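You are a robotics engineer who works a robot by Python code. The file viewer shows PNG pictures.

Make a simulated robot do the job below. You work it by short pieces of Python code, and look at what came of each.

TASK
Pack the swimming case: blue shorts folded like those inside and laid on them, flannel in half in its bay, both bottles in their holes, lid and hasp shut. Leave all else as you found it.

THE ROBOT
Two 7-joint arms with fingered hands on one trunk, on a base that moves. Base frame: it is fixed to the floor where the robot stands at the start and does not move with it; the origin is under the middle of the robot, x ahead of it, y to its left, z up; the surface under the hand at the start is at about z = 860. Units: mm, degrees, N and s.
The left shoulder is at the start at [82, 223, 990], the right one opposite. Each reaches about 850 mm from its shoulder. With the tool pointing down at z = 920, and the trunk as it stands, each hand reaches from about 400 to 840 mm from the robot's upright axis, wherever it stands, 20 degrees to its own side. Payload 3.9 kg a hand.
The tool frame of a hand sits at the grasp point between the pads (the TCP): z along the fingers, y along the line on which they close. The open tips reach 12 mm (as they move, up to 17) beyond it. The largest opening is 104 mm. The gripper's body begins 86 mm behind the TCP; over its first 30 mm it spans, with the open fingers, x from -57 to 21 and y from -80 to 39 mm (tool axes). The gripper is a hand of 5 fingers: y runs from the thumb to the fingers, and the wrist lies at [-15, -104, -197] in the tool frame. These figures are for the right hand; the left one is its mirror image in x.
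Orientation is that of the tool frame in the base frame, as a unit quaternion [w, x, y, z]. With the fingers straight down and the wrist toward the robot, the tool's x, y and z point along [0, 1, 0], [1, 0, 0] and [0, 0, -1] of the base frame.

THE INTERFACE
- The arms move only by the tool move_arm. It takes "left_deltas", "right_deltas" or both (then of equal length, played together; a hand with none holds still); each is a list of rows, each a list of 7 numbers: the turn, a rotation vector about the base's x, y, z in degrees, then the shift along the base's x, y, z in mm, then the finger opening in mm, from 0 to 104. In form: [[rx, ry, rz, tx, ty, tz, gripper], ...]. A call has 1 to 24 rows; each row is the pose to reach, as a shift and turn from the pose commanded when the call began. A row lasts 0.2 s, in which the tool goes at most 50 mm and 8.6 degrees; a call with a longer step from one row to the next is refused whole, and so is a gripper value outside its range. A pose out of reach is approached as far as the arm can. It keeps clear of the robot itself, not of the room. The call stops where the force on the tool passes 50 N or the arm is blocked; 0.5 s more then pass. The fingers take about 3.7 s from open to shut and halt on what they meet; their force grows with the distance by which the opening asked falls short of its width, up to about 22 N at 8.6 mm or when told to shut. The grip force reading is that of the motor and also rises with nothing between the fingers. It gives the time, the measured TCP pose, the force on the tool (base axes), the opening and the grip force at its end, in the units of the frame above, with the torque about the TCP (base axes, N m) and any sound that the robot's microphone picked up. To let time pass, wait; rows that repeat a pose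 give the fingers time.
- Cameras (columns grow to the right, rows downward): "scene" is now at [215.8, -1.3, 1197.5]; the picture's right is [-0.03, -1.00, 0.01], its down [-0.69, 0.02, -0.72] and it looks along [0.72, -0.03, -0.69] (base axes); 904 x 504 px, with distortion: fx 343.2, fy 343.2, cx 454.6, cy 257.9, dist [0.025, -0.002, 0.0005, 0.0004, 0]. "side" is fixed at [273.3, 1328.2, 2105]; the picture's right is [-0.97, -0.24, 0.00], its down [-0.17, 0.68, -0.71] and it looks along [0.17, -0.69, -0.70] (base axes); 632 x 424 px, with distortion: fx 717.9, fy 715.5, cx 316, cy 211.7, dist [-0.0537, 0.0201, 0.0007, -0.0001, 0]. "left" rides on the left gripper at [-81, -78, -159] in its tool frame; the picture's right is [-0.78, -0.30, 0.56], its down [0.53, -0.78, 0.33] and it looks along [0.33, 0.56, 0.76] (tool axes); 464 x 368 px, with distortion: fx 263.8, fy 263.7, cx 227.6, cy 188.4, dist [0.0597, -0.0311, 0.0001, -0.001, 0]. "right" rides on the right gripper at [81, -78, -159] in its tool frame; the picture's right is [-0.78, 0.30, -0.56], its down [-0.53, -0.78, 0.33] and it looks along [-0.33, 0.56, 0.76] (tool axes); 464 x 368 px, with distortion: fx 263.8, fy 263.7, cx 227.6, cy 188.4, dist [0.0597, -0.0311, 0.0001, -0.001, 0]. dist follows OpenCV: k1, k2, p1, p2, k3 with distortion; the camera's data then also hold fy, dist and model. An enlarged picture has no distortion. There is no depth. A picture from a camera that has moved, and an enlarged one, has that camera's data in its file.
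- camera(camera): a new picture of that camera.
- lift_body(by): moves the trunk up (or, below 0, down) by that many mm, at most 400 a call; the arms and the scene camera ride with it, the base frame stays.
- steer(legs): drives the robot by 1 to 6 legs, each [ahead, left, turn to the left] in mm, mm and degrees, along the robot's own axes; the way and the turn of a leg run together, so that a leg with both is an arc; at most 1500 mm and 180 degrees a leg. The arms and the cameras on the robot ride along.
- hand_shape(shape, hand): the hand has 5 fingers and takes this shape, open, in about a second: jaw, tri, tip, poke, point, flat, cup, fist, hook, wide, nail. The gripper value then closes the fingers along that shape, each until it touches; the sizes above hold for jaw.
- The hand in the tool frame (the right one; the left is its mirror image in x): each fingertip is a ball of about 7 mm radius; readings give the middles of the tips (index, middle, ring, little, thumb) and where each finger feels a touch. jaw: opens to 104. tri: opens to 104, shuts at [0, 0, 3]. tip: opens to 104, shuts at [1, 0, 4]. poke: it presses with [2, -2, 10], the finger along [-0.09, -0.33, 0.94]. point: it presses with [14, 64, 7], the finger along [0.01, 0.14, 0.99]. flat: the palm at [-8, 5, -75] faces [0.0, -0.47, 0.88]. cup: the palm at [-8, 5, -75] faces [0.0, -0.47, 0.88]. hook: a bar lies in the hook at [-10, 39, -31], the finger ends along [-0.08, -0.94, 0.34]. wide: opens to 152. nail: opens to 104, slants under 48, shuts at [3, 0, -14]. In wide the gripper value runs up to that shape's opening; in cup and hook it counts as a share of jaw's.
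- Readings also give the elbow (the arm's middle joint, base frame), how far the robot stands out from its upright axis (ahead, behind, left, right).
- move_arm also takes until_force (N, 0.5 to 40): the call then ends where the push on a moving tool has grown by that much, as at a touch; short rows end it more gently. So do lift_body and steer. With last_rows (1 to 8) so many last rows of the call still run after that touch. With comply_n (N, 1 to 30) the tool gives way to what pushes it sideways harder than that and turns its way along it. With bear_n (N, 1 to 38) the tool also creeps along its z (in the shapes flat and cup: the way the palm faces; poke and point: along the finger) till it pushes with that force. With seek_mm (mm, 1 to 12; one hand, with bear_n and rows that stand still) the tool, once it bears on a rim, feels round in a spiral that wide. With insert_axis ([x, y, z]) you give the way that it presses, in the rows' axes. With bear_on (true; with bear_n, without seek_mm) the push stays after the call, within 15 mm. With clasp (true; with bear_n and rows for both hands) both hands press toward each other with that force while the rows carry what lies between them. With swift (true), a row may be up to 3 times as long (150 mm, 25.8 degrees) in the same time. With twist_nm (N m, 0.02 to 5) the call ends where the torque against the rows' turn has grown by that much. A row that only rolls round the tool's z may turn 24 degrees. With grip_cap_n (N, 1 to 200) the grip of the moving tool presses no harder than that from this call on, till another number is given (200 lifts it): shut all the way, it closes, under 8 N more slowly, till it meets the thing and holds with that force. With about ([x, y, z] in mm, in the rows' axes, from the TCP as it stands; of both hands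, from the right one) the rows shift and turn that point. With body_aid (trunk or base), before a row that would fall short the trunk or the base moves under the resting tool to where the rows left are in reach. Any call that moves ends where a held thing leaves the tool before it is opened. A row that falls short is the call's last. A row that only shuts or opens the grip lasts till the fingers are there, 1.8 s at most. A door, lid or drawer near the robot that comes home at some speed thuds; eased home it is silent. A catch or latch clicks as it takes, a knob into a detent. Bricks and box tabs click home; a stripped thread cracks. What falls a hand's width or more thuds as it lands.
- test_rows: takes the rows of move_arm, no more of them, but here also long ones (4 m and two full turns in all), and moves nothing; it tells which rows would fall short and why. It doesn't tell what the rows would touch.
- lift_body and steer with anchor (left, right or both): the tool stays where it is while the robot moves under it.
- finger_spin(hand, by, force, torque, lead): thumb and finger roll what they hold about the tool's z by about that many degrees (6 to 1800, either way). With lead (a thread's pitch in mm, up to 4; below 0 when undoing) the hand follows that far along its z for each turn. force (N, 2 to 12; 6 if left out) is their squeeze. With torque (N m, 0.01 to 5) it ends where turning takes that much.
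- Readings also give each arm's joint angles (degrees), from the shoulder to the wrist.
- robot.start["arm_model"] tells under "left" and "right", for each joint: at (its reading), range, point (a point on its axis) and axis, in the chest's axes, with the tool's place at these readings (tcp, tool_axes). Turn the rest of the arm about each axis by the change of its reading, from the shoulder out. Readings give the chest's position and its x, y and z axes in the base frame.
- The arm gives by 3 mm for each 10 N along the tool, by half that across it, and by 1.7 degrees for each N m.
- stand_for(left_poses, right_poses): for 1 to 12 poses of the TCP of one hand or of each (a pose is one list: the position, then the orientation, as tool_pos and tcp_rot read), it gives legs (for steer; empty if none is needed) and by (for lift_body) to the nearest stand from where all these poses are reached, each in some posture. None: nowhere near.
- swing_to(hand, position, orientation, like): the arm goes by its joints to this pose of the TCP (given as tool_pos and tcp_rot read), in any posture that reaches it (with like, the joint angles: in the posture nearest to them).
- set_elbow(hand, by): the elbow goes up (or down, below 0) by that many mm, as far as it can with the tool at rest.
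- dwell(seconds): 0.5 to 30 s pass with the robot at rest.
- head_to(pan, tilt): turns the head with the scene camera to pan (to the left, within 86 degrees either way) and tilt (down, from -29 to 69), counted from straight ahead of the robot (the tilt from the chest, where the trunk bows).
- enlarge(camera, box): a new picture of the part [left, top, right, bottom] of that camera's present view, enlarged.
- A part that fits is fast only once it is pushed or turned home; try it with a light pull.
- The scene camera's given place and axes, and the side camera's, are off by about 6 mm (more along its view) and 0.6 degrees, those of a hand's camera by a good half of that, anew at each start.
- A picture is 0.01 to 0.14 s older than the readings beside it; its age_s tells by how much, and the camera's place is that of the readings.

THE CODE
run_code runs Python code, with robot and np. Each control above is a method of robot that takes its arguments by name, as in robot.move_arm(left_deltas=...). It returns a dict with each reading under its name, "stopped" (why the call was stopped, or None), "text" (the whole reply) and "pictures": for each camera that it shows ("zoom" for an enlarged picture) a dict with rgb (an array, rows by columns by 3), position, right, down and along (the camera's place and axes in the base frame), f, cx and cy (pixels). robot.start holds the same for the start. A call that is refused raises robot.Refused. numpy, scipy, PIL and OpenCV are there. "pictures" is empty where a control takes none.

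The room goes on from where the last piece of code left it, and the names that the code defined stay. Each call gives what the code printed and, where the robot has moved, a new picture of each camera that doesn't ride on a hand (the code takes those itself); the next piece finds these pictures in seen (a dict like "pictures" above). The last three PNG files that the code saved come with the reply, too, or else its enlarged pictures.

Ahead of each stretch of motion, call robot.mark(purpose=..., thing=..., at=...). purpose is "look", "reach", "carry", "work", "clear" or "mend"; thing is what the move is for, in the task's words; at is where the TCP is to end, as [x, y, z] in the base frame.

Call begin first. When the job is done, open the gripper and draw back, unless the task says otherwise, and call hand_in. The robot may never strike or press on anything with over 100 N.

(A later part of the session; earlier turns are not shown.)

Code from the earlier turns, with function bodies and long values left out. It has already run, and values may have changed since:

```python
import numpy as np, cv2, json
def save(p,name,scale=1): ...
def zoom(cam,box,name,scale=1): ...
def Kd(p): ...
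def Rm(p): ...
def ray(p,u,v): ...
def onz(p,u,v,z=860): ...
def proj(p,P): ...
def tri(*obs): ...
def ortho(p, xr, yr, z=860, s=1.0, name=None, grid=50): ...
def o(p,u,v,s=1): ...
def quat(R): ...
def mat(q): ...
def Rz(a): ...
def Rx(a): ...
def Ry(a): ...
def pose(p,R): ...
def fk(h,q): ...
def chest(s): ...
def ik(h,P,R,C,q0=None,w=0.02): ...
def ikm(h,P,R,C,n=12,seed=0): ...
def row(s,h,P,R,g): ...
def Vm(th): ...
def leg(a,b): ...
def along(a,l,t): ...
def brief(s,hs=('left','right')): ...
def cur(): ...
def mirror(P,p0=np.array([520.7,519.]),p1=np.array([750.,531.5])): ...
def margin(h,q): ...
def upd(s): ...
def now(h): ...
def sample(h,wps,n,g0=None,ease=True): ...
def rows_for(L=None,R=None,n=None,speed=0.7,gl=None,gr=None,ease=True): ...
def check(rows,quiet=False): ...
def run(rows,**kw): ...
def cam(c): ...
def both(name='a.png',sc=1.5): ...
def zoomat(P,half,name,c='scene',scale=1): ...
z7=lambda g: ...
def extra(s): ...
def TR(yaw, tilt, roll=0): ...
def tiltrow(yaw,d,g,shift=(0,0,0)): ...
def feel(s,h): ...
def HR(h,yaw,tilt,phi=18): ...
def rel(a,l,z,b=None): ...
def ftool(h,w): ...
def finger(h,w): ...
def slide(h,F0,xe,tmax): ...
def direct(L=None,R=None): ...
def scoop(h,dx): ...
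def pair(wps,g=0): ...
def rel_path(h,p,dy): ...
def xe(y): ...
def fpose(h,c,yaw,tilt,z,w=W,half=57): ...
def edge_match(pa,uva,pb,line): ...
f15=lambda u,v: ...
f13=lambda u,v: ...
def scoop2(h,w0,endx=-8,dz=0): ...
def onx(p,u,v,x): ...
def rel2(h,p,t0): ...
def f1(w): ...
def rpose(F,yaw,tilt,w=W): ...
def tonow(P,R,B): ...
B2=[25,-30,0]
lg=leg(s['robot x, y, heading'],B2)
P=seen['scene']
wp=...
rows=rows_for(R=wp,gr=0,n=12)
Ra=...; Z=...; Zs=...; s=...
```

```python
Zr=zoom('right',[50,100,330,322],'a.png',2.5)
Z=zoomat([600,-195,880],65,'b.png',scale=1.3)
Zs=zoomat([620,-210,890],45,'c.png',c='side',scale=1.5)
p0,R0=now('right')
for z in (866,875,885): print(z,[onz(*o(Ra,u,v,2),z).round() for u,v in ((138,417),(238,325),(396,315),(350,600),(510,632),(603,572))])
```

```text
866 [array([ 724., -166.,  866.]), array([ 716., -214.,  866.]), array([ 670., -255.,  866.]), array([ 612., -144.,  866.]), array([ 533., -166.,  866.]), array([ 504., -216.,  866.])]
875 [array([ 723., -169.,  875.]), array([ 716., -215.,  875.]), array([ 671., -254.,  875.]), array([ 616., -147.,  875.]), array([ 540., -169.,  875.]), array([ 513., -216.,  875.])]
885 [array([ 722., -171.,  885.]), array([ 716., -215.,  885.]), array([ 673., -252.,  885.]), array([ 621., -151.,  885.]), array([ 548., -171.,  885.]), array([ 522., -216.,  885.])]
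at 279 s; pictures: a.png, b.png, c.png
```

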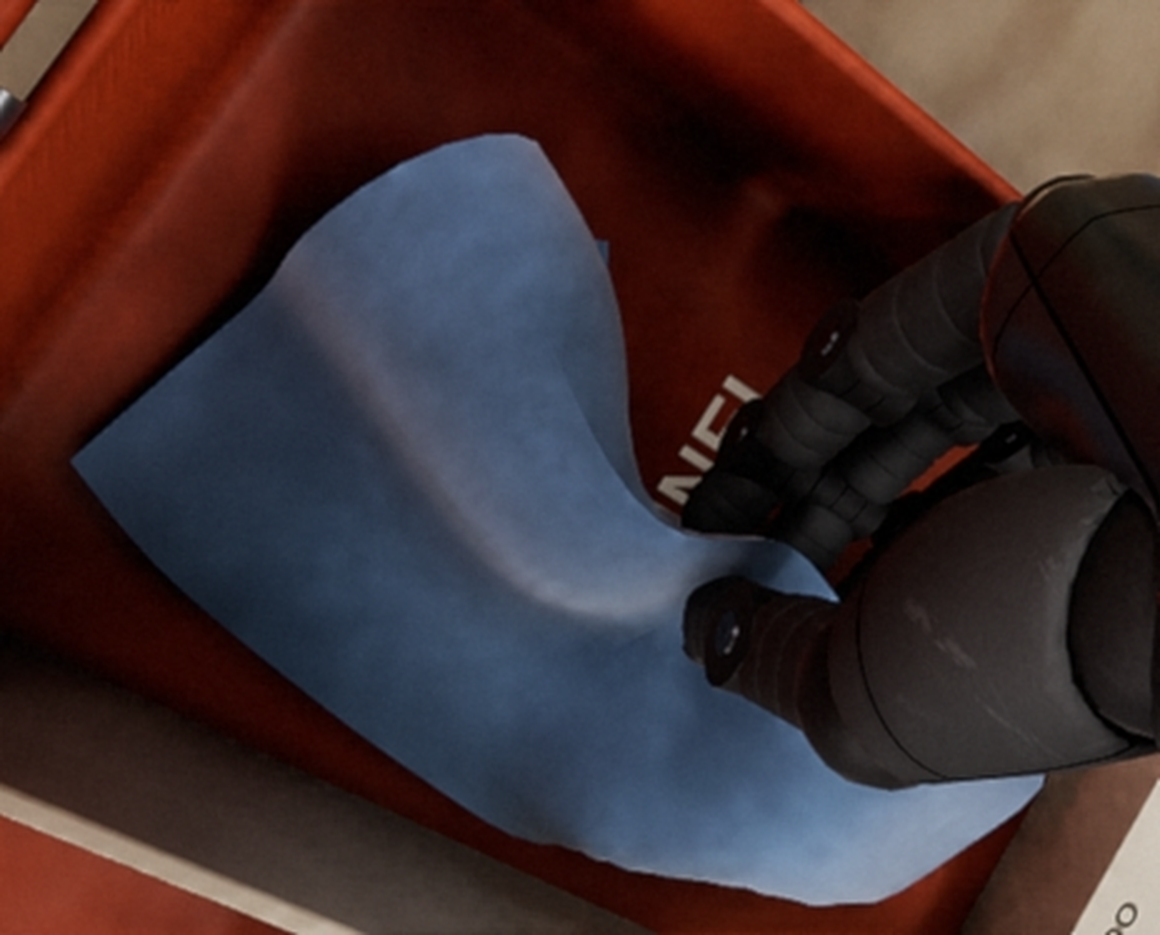

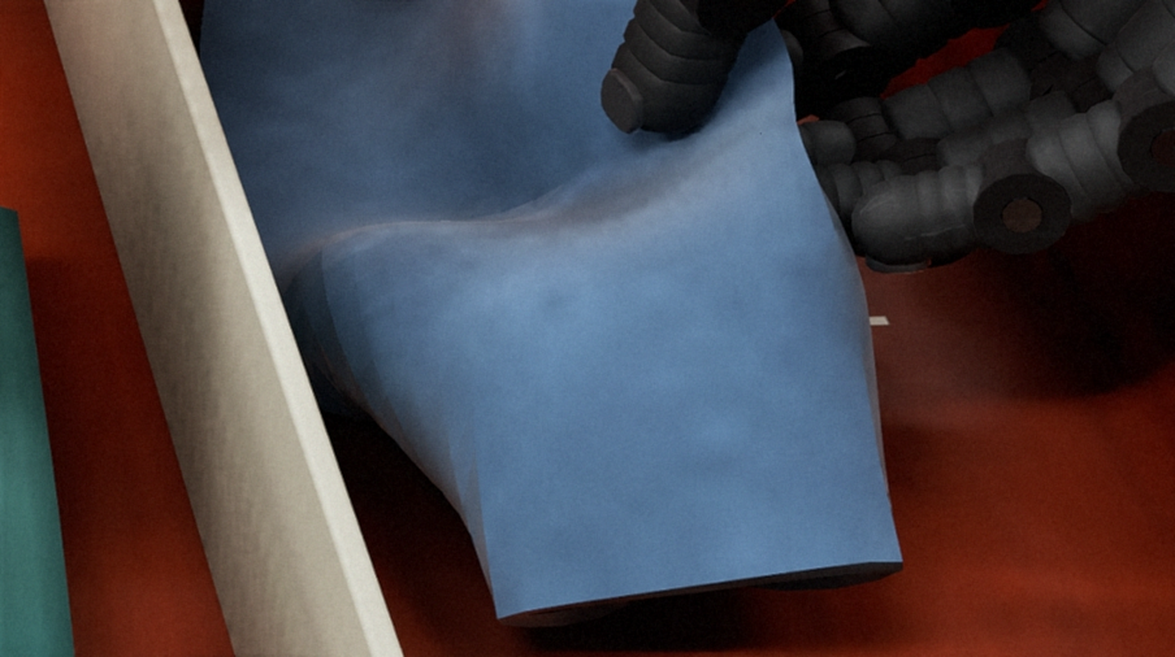

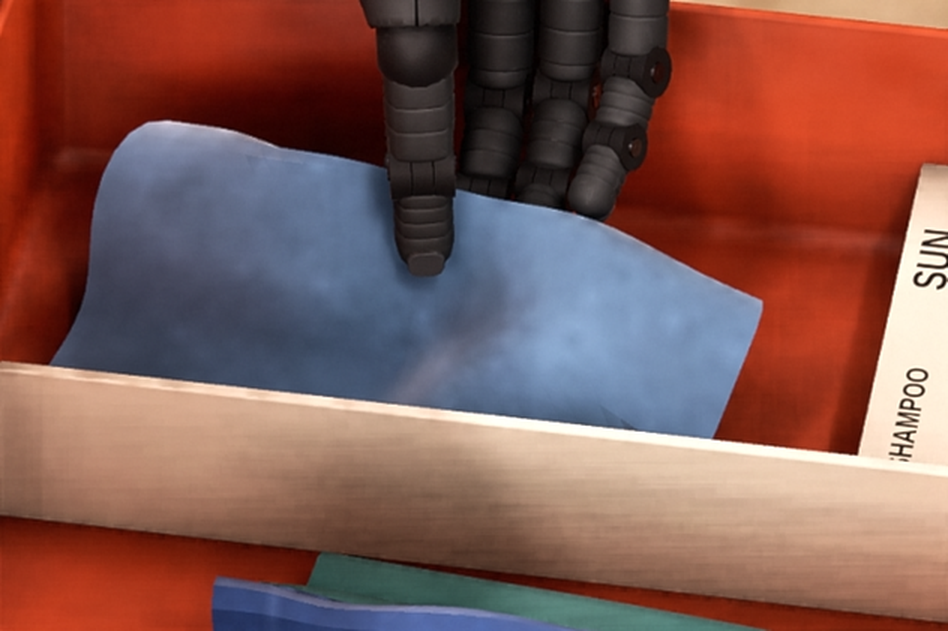

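```python
wp=[([627,-213,965],TR(-87.3,-38),0),([626,-185,1018],TR(-87.3,-46),0),([625,-140,1026],TR(-87.3,-50),0),([624,-112,1012],TR(-87.3,-52),0)]
rows=rows_for(R=wp,gr=0,n=11)
robot.mark(purpose='mend',thing='flannel',at=[624,-112,1012])
if check(rows):
    s=run(rows); feel(s,'right')
    Z=zoomat([620,-110,960],130,'a.png')
    Zs=zoomat([620,-110,960],70,'b.png',c='side',scale=1.5)
    Ra=cam('right'); save(Ra,'c.png',2)
```

```text
TEST: every row is in reach
right fingertips at the last pose, as now bent (base frame): [[630.0, -116.0, 1000.0], [613.0, -115.0, 1000.0], [597.0, -119.0, 1005.0], [581.0, -128.0, 1014.0], [621.0, -107.0, 1015.0]]
t 282.9 stopped None base [31.7, -30.9, -0.5] chest [76.1, -29.5, 999.9]
  right [624.2, -111.0, 1011.5] [-0.437, 0.899, 0.021, -0.009] F [1.1, -2.0, -0.2] w 3.0 g 6.0 q [136.7, 25.3, -104.8, 66.1, -51.6, 92.1, -51.7]
   tilt -51.8 T [0.25, 0.17, 0.05] Ttool [ 0.26 -0.14  0.09] meanF None touch None 
   tips [[6.3, 10.8, 4.7], [-11.1, 10.9, 3.7], [-26.9, 9.1, -0.5], [-43.2, 7.2, -12.1], [-1.6, -6.4, 3.2]]
at 287 s; pictures: scene, side, a.png, b.png, c.png
```

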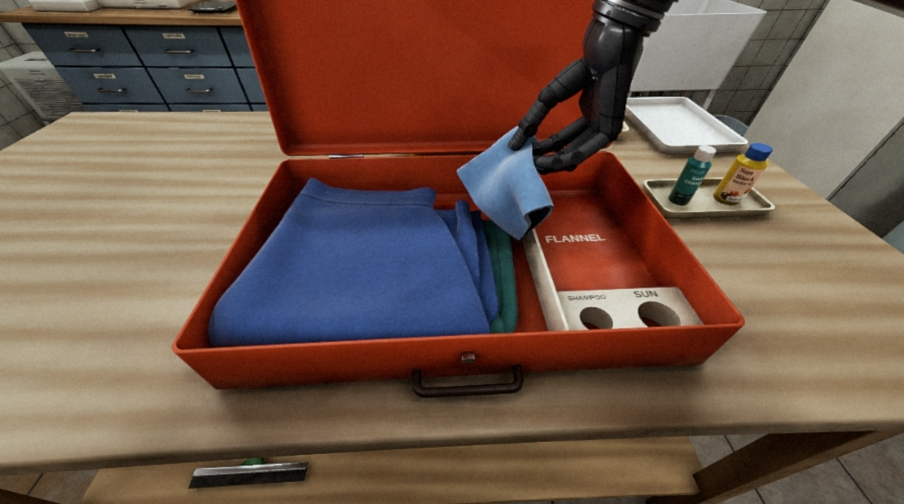

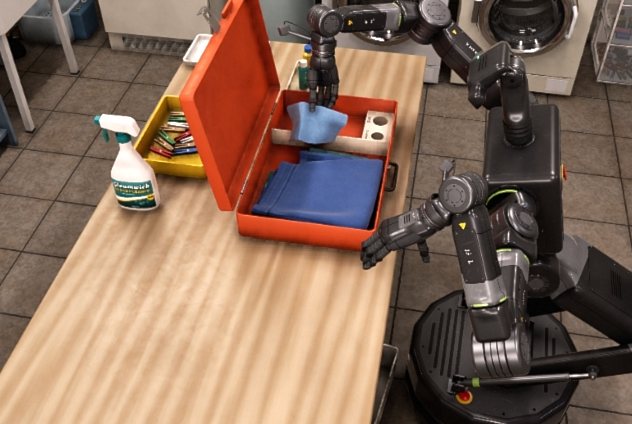

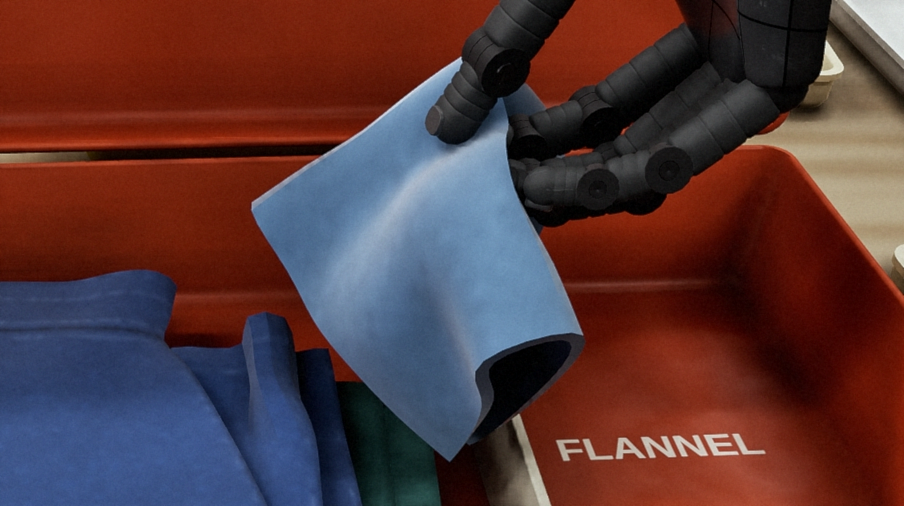

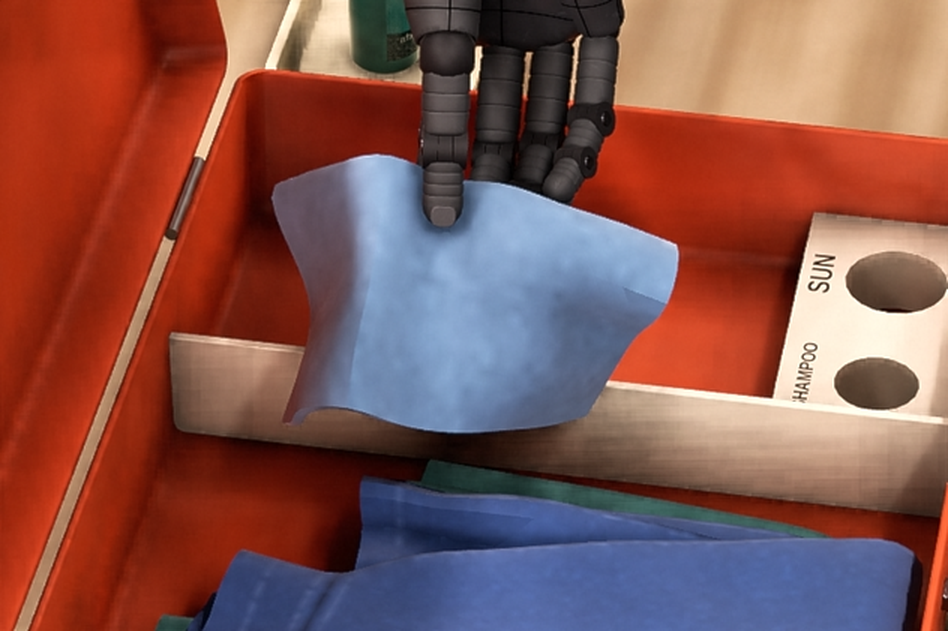

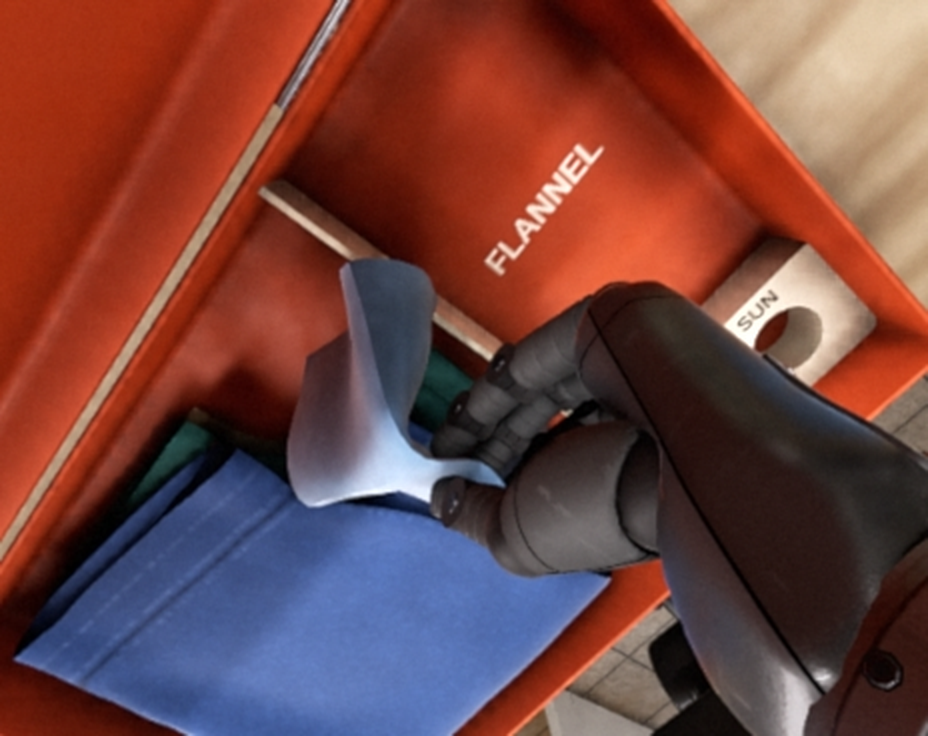

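```python
wp=[([624,-126,986],TR(-87.3,-52),0),([625,-157,955],TR(-87.3,-50),0),([626,-183,928],TR(-87.3,-43),0),([626,-198,914],TR(-87.3,-36),0)]
rows=rows_for(R=wp,gr=0,n=11)
robot.mark(purpose='carry',thing='flannel',at=[626,-218,900])
if check(rows):
    s=run(rows); feel(s,'right')
    Z=zoomat([620,-190,900],110,'a.png')
    Zs=zoomat([620,-190,900],60,'b.png',c='side',scale=1.5)
    Ra=cam('right'); save(Ra,'c.png',2)
```

```text
TEST: every row is in reach
right fingertips at the last pose, as now bent (base frame): [[632.0, -205.0, 905.0], [615.0, -206.0, 905.0], [599.0, -208.0, 909.0], [583.0, -214.0, 920.0], [624.0, -192.0, 916.0]]
t 290.8 stopped None base [31.7, -30.9, -0.5] chest [75.7, -29.7, 1000.6]
  right [625.4, -199.1, 914.6] [-0.311, 0.95, 0.021, -0.011] F [0.5, -1.7, 0.1] w 3.0 g 6.2 q [134.8, 31.3, -114.1, 76.1, -63.9, 90.3, -53.7]
   tilt -36.3 T [0.23, 0.1, 0.0] Ttool [ 0.23 -0.07  0.05] meanF None touch None 
   tips [[6.3, 10.8, 4.7], [-11.1, 10.9, 3.7], [-26.9, 9.1, -0.5], [-43.2, 7.2, -12.1], [-0.9, -6.7, 2.3]]
at 295 s; pictures: scene, side, a.png, b.png, c.png
```

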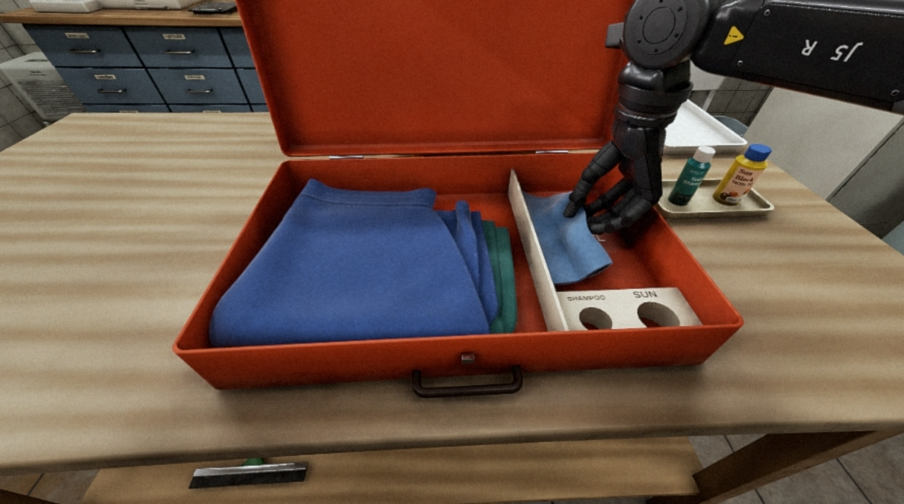

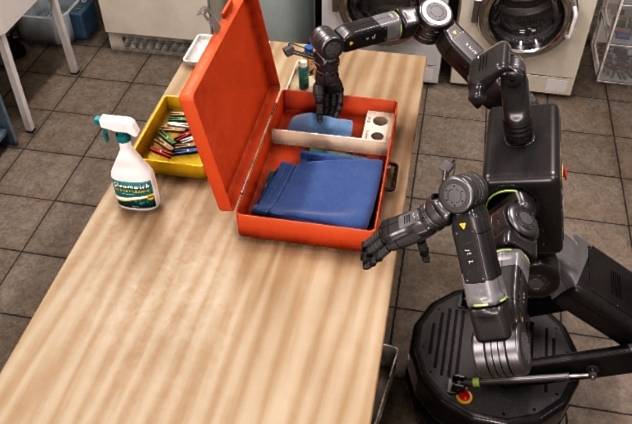

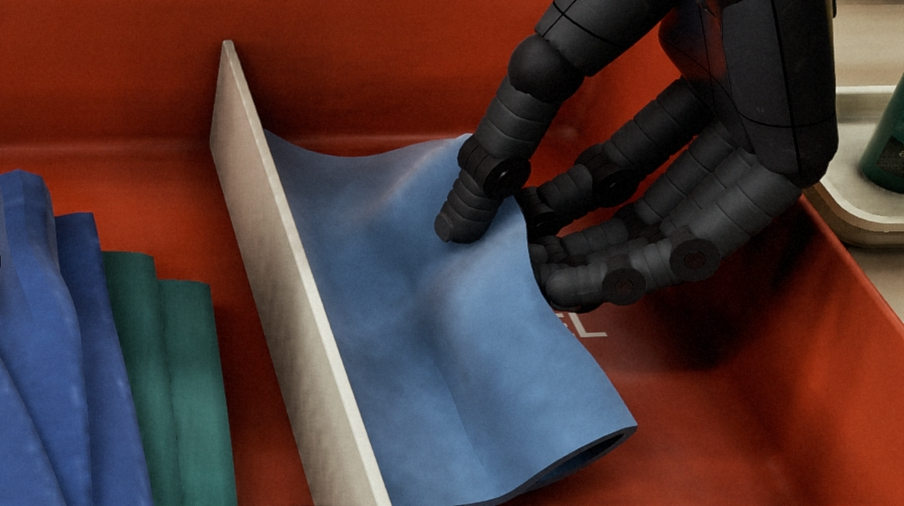

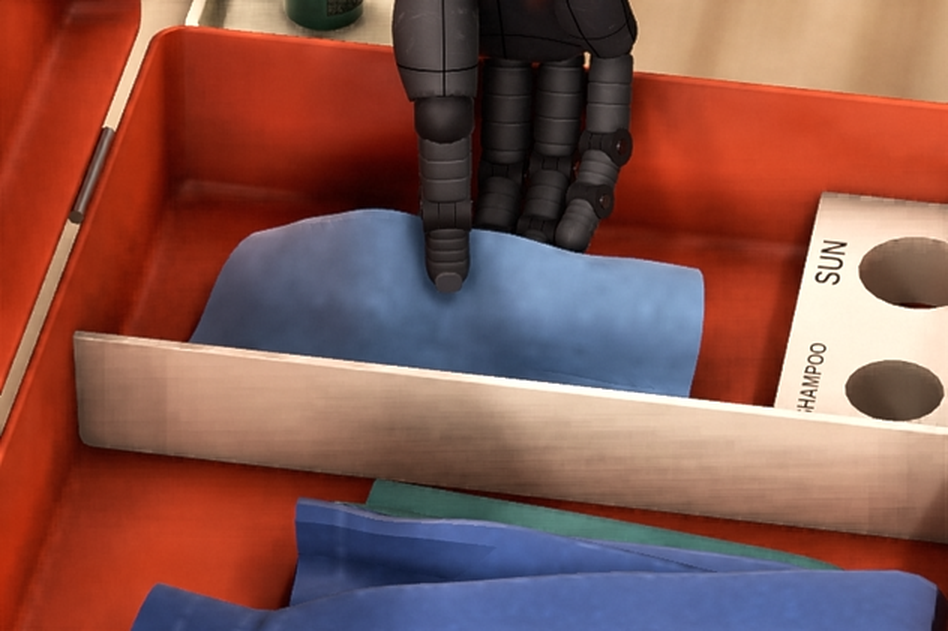

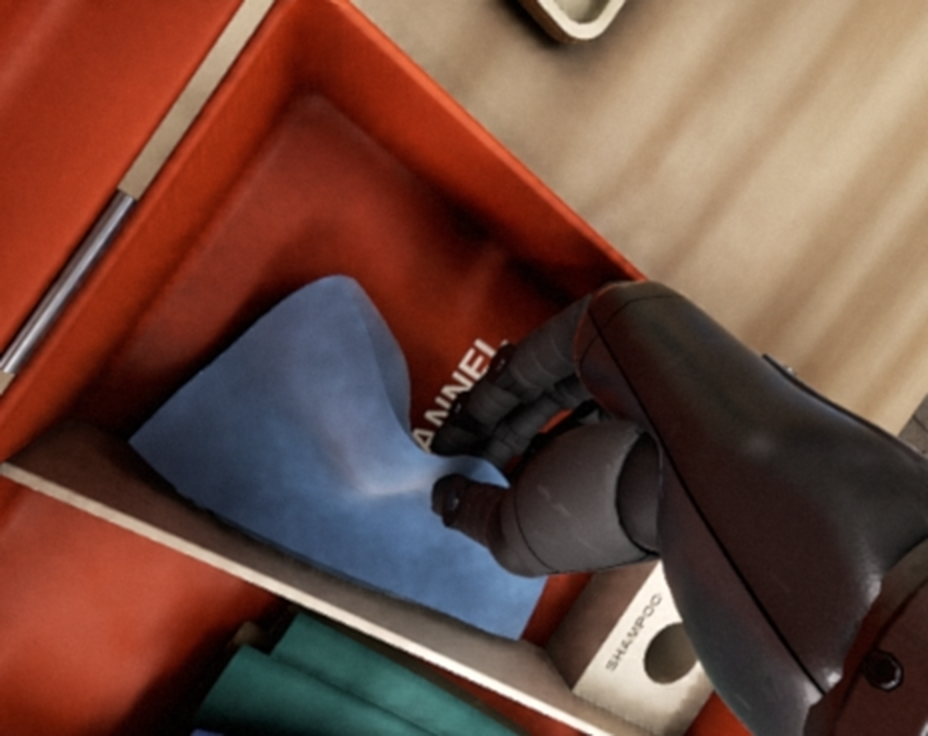

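```python
wp=[([626,-209,907],TR(-87.3,-29),0),([626,-217,901],TR(-87.3,-22),0)]
rows=rows_for(R=wp,gr=0,n=4)
if check(rows,quiet=True):
    s=run(rows)
    robot.mark(purpose='clear',thing='flannel',at=[630,-225,1000])
    wp=[([626,-216,902],TR(-87.3,-19),9),([626,-216,903],TR(-87.3,-16),15),([626,-216,906],TR(-87.3,-13),20),([626,-217,912],TR(-87.3,-11),25),([626,-218,922],TR(-87.3,-10),28),
        ([626,-220,936],TR(-87.3,-10),30),([626,-223,953],TR(-87.3,-10),32),([627,-226,971],TR(-86,-9),35),([628,-229,988],TR(-83,-8),38),([630,-232,1000],TR(-80,-7),40)]
    s=run(direct(R=wp),grip_cap_n=200); feel(s,'right')
    Z=zoomat([620,-205,880],110,'a.png')
    Zs=zoomat([620,-205,890],60,'b.png',c='side',scale=1.5)
    Ra=cam('right'); save(Ra,'c.png',2)
```

```text
t 298.6 stopped None base [31.7, -30.9, -0.5] chest [75.3, -29.4, 1001.4]
  right [626.2, -217.0, 901.5] [-0.189, 0.982, 0.024, -0.003] F [0.4, -1.0, 0.1] w 3.3 g 6.0 q [137.2, 26.0, -120.2, 77.5, -70.3, 93.1, -50.9]
t 301.3 stopped None base [31.7, -30.9, -0.5] chest [75.3, -29.5, 1000.8]
  right [630.4, -232.6, 999.2] [-0.06, 0.994, 0.088, -0.004] F [-0.3, -0.8, 0.2] w 40.0 g 0.0 q [145.6, 17.8, -122.1, 68.8, -75.1, 104.7, -64.2]
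   tilt -6.9 T [0.12, -0.03, 0.02] Ttool [ 0.11  0.05 -0.03] meanF None touch None 
   tips [[6.3, 26.7, 3.7], [-11.6, 26.8, 4.7], [-26.3, 27.7, 0.3], [-41.6, 29.3, -12.3], [-0.2, -28.5, 2.3]]
at 305 s; pictures: scene, side, a.png, b.png, c.png
```

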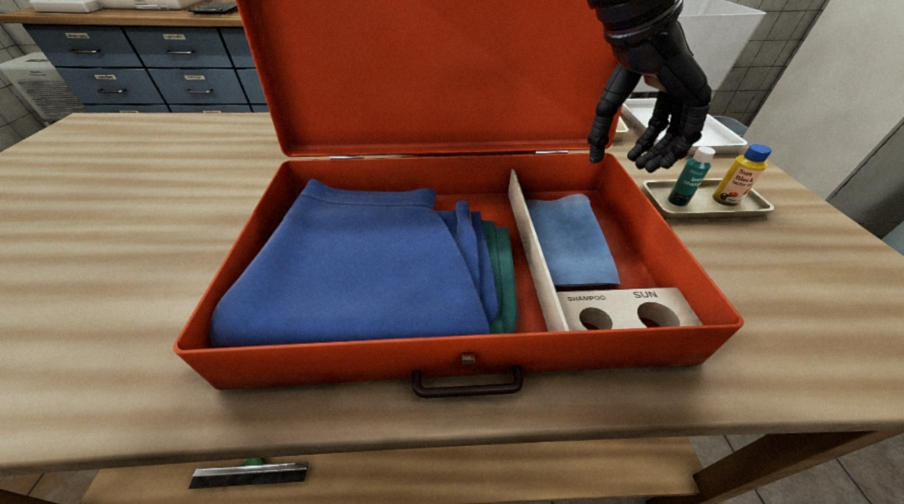

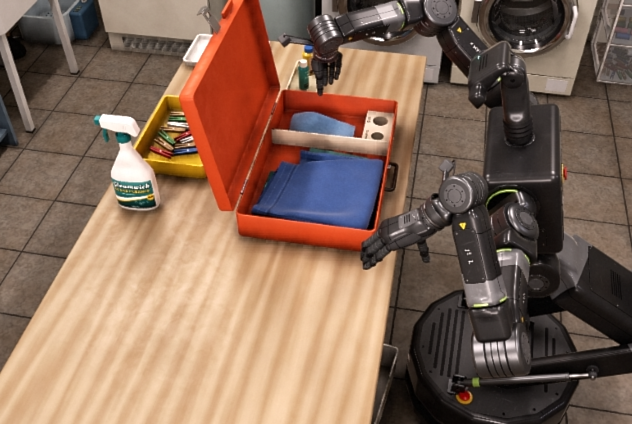

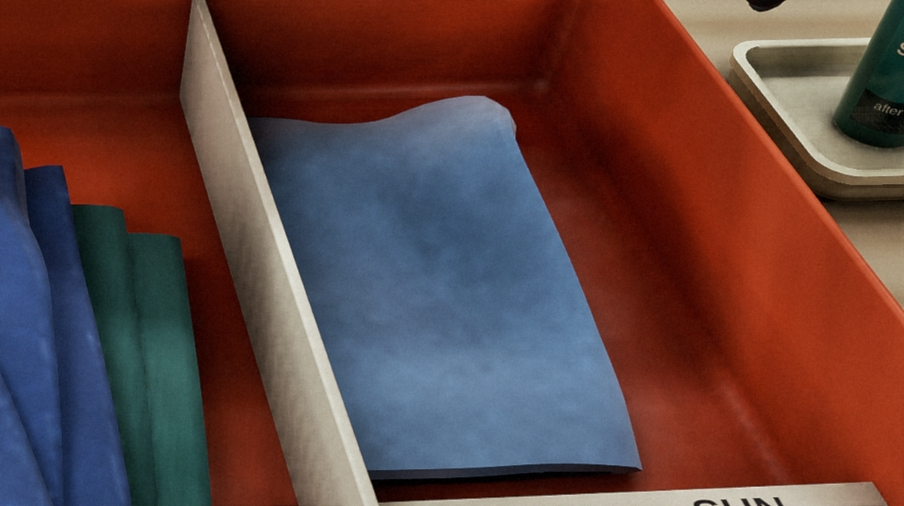

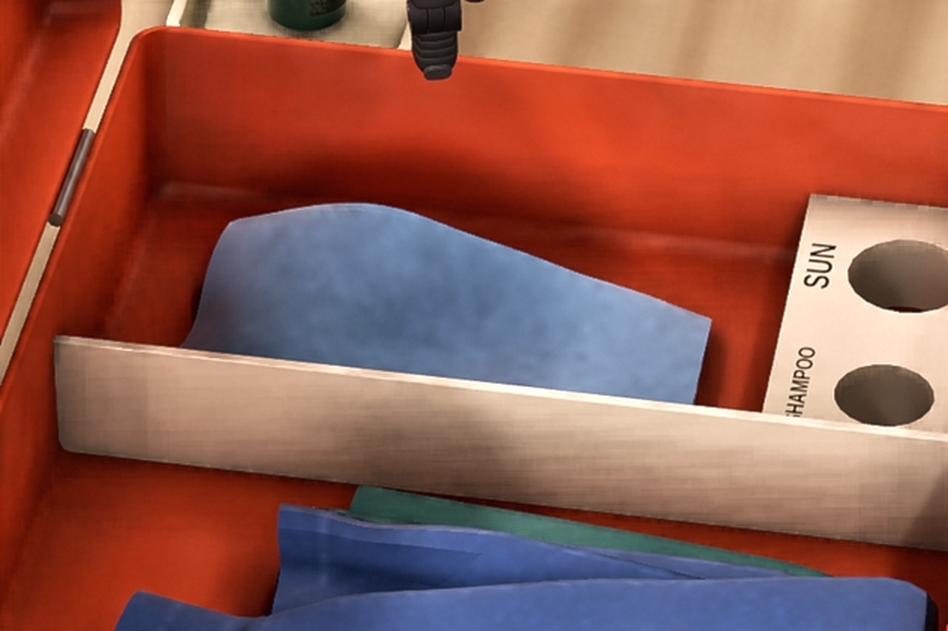

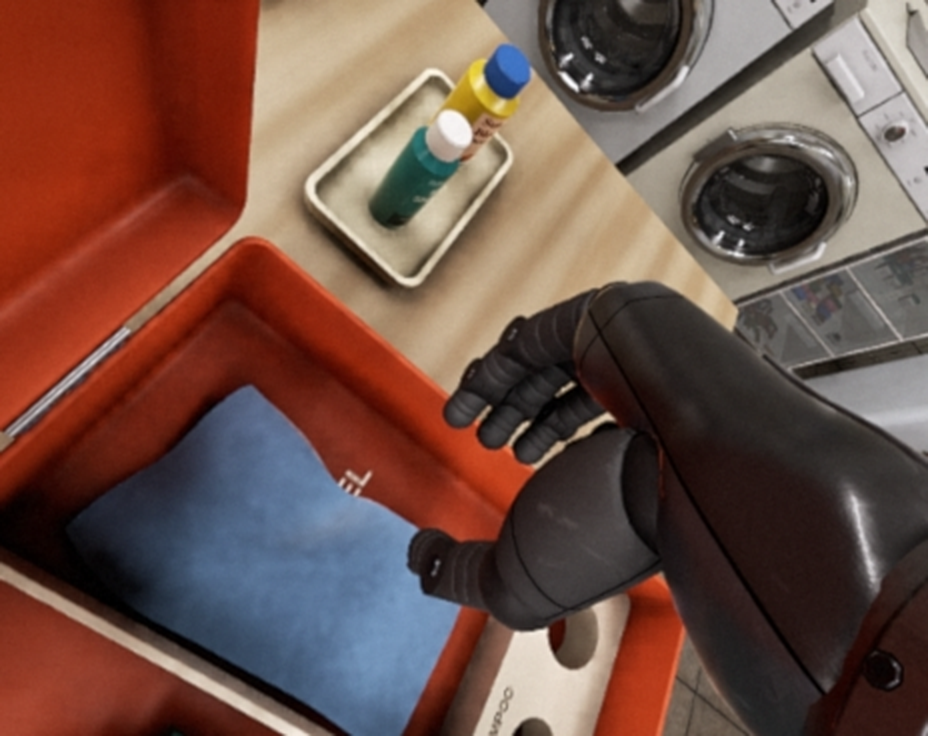

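```python
Zr=zoom('right',[20,170,260,360],'a.png',2.5)
Z=zoomat([690,-215,880],50,'b.png',scale=1.3)
Zs=zoomat([660,-215,885],40,'c.png',c='side',scale=1.5)
for z in (870,880,890,900): print(z,[onz(*o(Ra,u,v,2),z).round() for u,v in ((66,528),(180,440),(249,385),(300,432),(340,490),(415,527),(405,730))])
```

```text
870 [array([ 717., -151.,  870.]), array([ 710., -207.,  870.]), array([ 705., -250.,  870.]), array([ 668., -248.,  870.]), array([ 630., -237.,  870.]), array([ 579., -248.,  870.]), array([ 522., -162.,  870.])]
880 [array([ 717., -152.,  880.]), array([ 710., -206.,  880.]), array([ 705., -247.,  880.]), array([ 669., -245.,  880.]), array([ 632., -234.,  880.]), array([ 583., -245.,  880.]), array([ 528., -162.,  880.])]
890 [array([ 716., -152.,  890.]), array([ 709., -204.,  890.]), array([ 705., -244.,  890.]), array([ 670., -242.,  890.]), array([ 635., -232.,  890.]), array([ 587., -242.,  890.]), array([ 534., -161.,  890.])]
900 [array([ 716., -152.,  900.]), array([ 709., -202.,  900.]), array([ 705., -241.,  900.]), array([ 671., -239.,  900.]), array([ 637., -229.,  900.]), array([ 591., -239.,  900.]), array([ 540., -161.,  900.])]
at 311 s; pictures: a.png, b.png, c.png
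```

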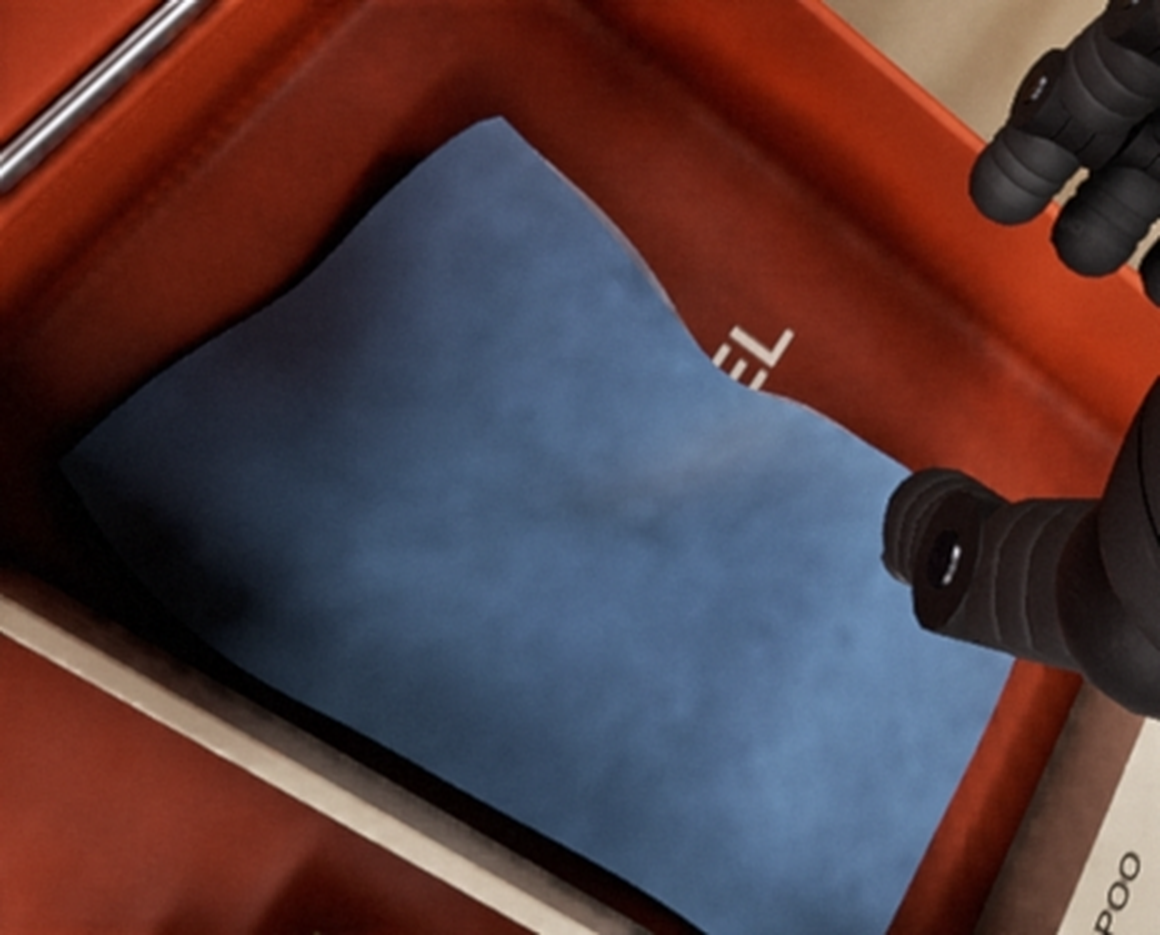

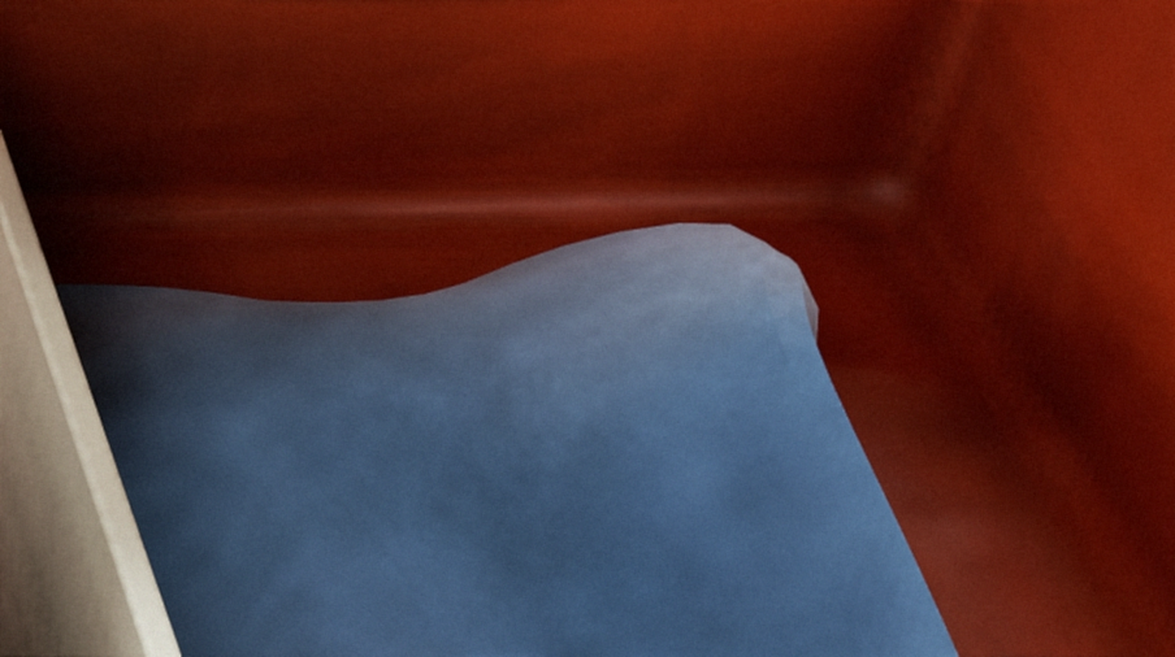

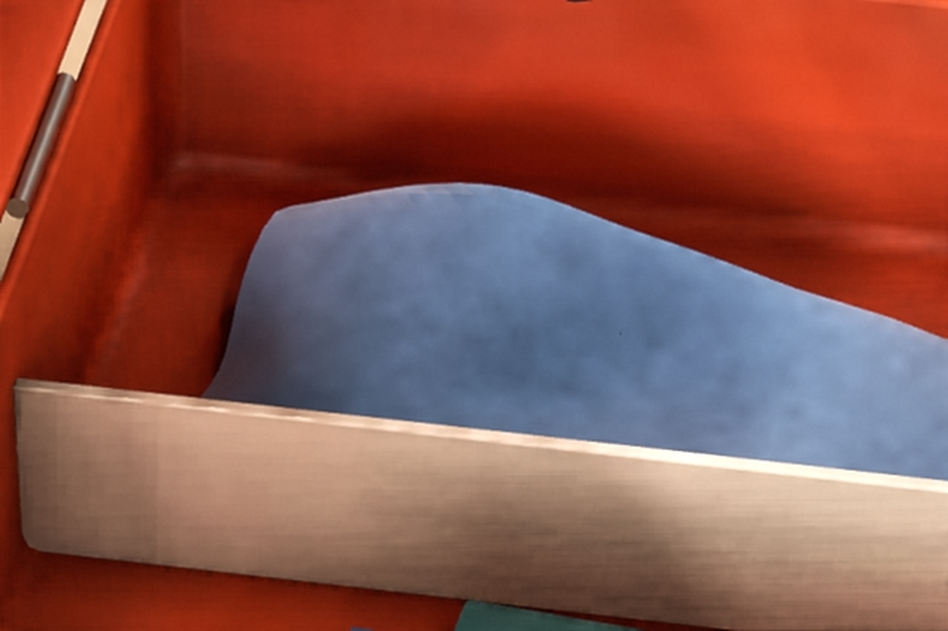

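```python
print('corner',tri(o(Z,790,260,1.3),o(Zr,500,117,2.5)),tri(o(Z,730,226,1.3),o(Zr,500,117,2.5)),tri(o(Zs,275,212,1.5),o(Zr,500,117,2.5)))
print('free corner',tri(o(Zs,203,398,1.5),o(Zr,60,463,2.5)))
def bright(p,name,g=0.5,sc=2):
    im=(255*(np.asarray(p['rgb'],float)/255)**g).astype(np.uint8); save({'rgb':im},name,sc)
def avgzoom(c,box,n=6):
    ims=[robot.enlarge(camera=c,box=box)['pictures']['zoom'] for _ in range(n)]
    z=dict(ims[0]); z['rgb']=np.mean([np.asarray(i['rgb'],float) for i in ims],0); return z
Zr2=avgzoom('right',[10,215,150,326]); bright(Zr2,'a.png',0.45,2.5)
Zr3=avgzoom('right',[80,257,220,368]); bright(Zr3,'b.png',0.45,2.5)
Zr4=avgzoom('right',[60,170,200,281]); bright(Zr4,'c.png',0.45,2.5)
```

```text
corner (array([ 704.1, -245.2,  882.6]), [1.4, 1.4]) (array([ 704.9, -239.8,  888.1]), [5.1, 5.1]) (array([ 710.9, -241. ,  892. ]), [7.7, 7.7])
free corner (array([ 713.9, -152.3,  900.9]), [1.6, 1.6])
at 324 s; pictures: a.png, b.png, c.png
```

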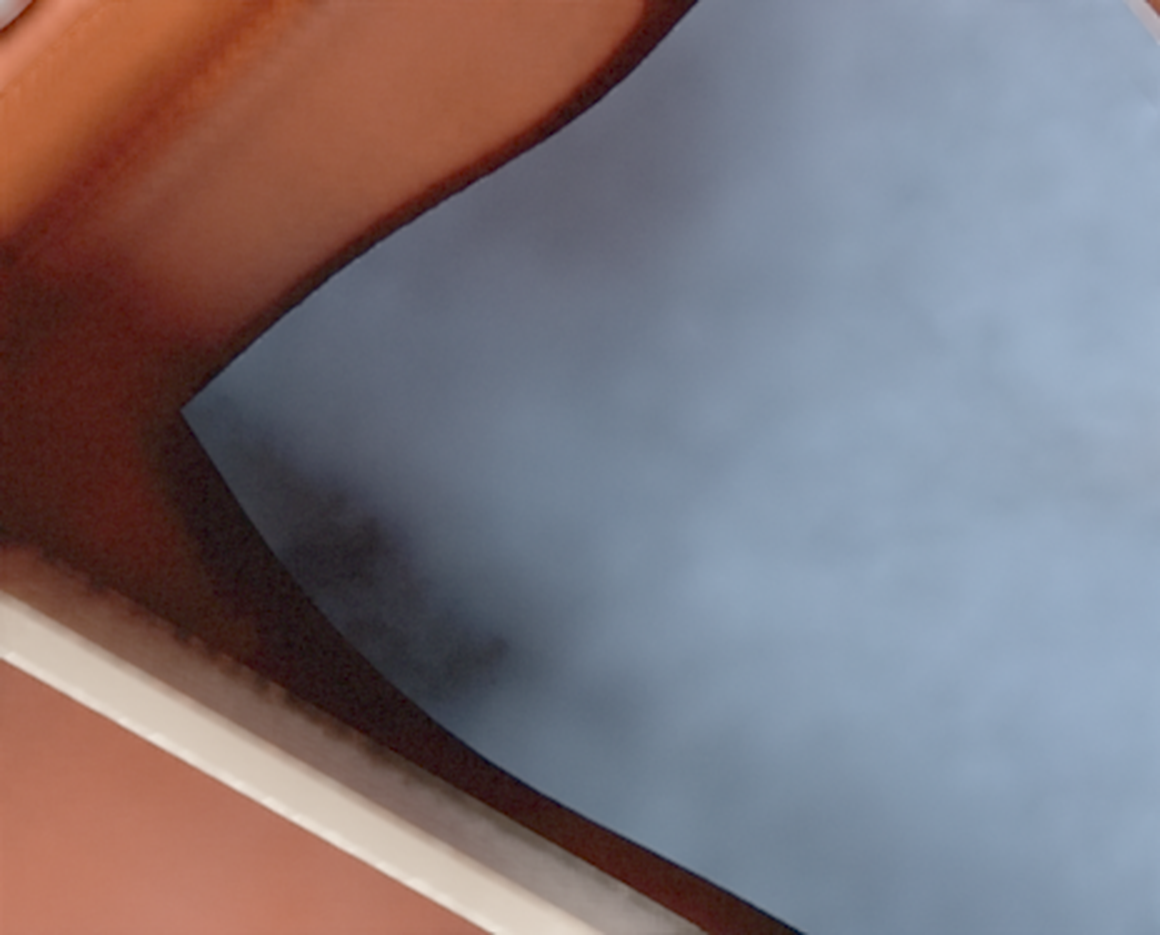

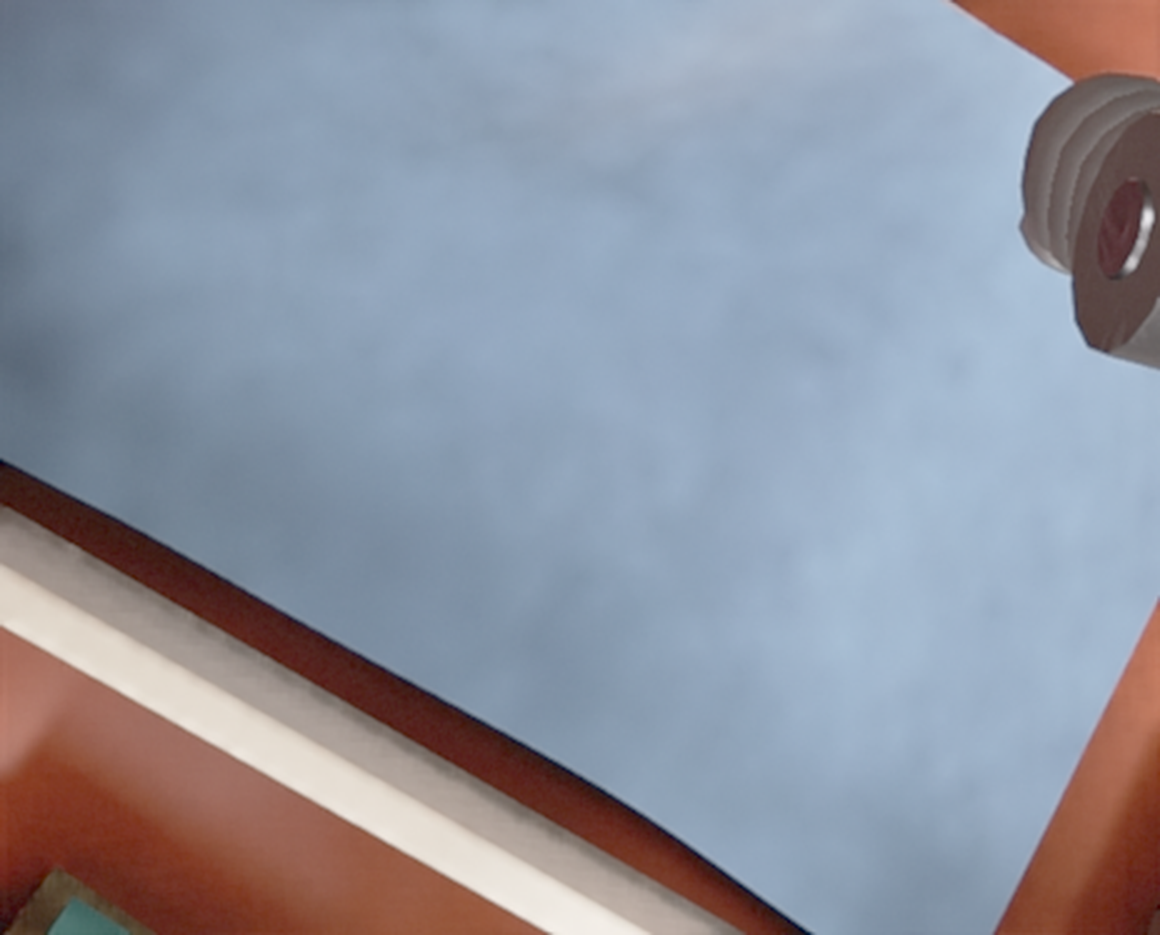

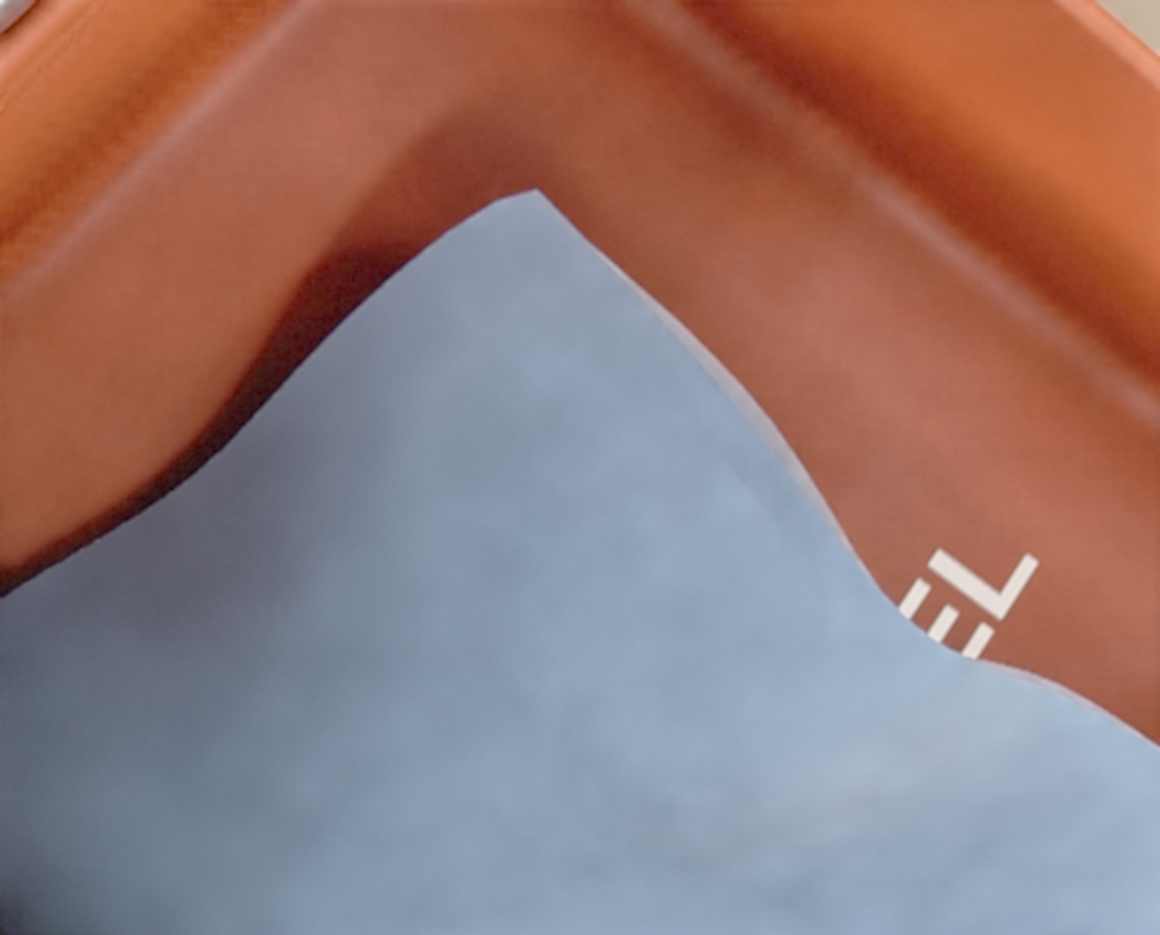

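```python
def avgat(P,half,c,n=6):
    p=cam(c); u,v=proj(p,P)[0]; H,W_=p['rgb'].shape[:2]; hv=half*H/W_
    u=np.clip(u,half,W_-half); v=np.clip(v,hv,H-hv)
    return avgzoom(c,[int(u-half),int(v-hv),int(u+half),int(v+hv)],n)
A1=avgzoom('right',[15,185,245,368],8); A2=avgat([620,-200,878],100,'scene',8); A3=avgat([630,-200,878],45,'side',8)
def orth(p,z,xr=(510,740),yr=(-275,-130),s=2):
    xs=np.arange(xr[1],xr[0],-1/s); ys=np.arange(yr[1],yr[0],-1/s)
    X,Y=np.meshgrid(xs,ys,indexing='ij')
    uv=proj(p,np.stack([X.ravel(),Y.ravel(),np.full(X.size,z)],1)).astype(np.float32)
    return cv2.remap(np.asarray(p['rgb']).astype(np.float32),uv[:,0].reshape(X.shape),uv[:,1].reshape(X.shape),cv2.INTER_LINEAR)
def bp(im):
    g=np.log(im[...,2]+8); return cv2.GaussianBlur(g,(0,0),2)-cv2.GaussianBlur(g,(0,0),8)
ims=[orth(a,872) for a in (A1,A2,A3)]
top=np.concatenate([255*(i/255)**0.6 for i in ims],1)
bot=np.concatenate([np.repeat(np.clip(128+bp(i)*3000,0,255)[...,None],3,2) for i in ims],1)
save({'rgb':np.concatenate([top,bot],0).astype(np.uint8)},'a.png',1.2)
```

```text
at 341 s; pictures: a.png
```

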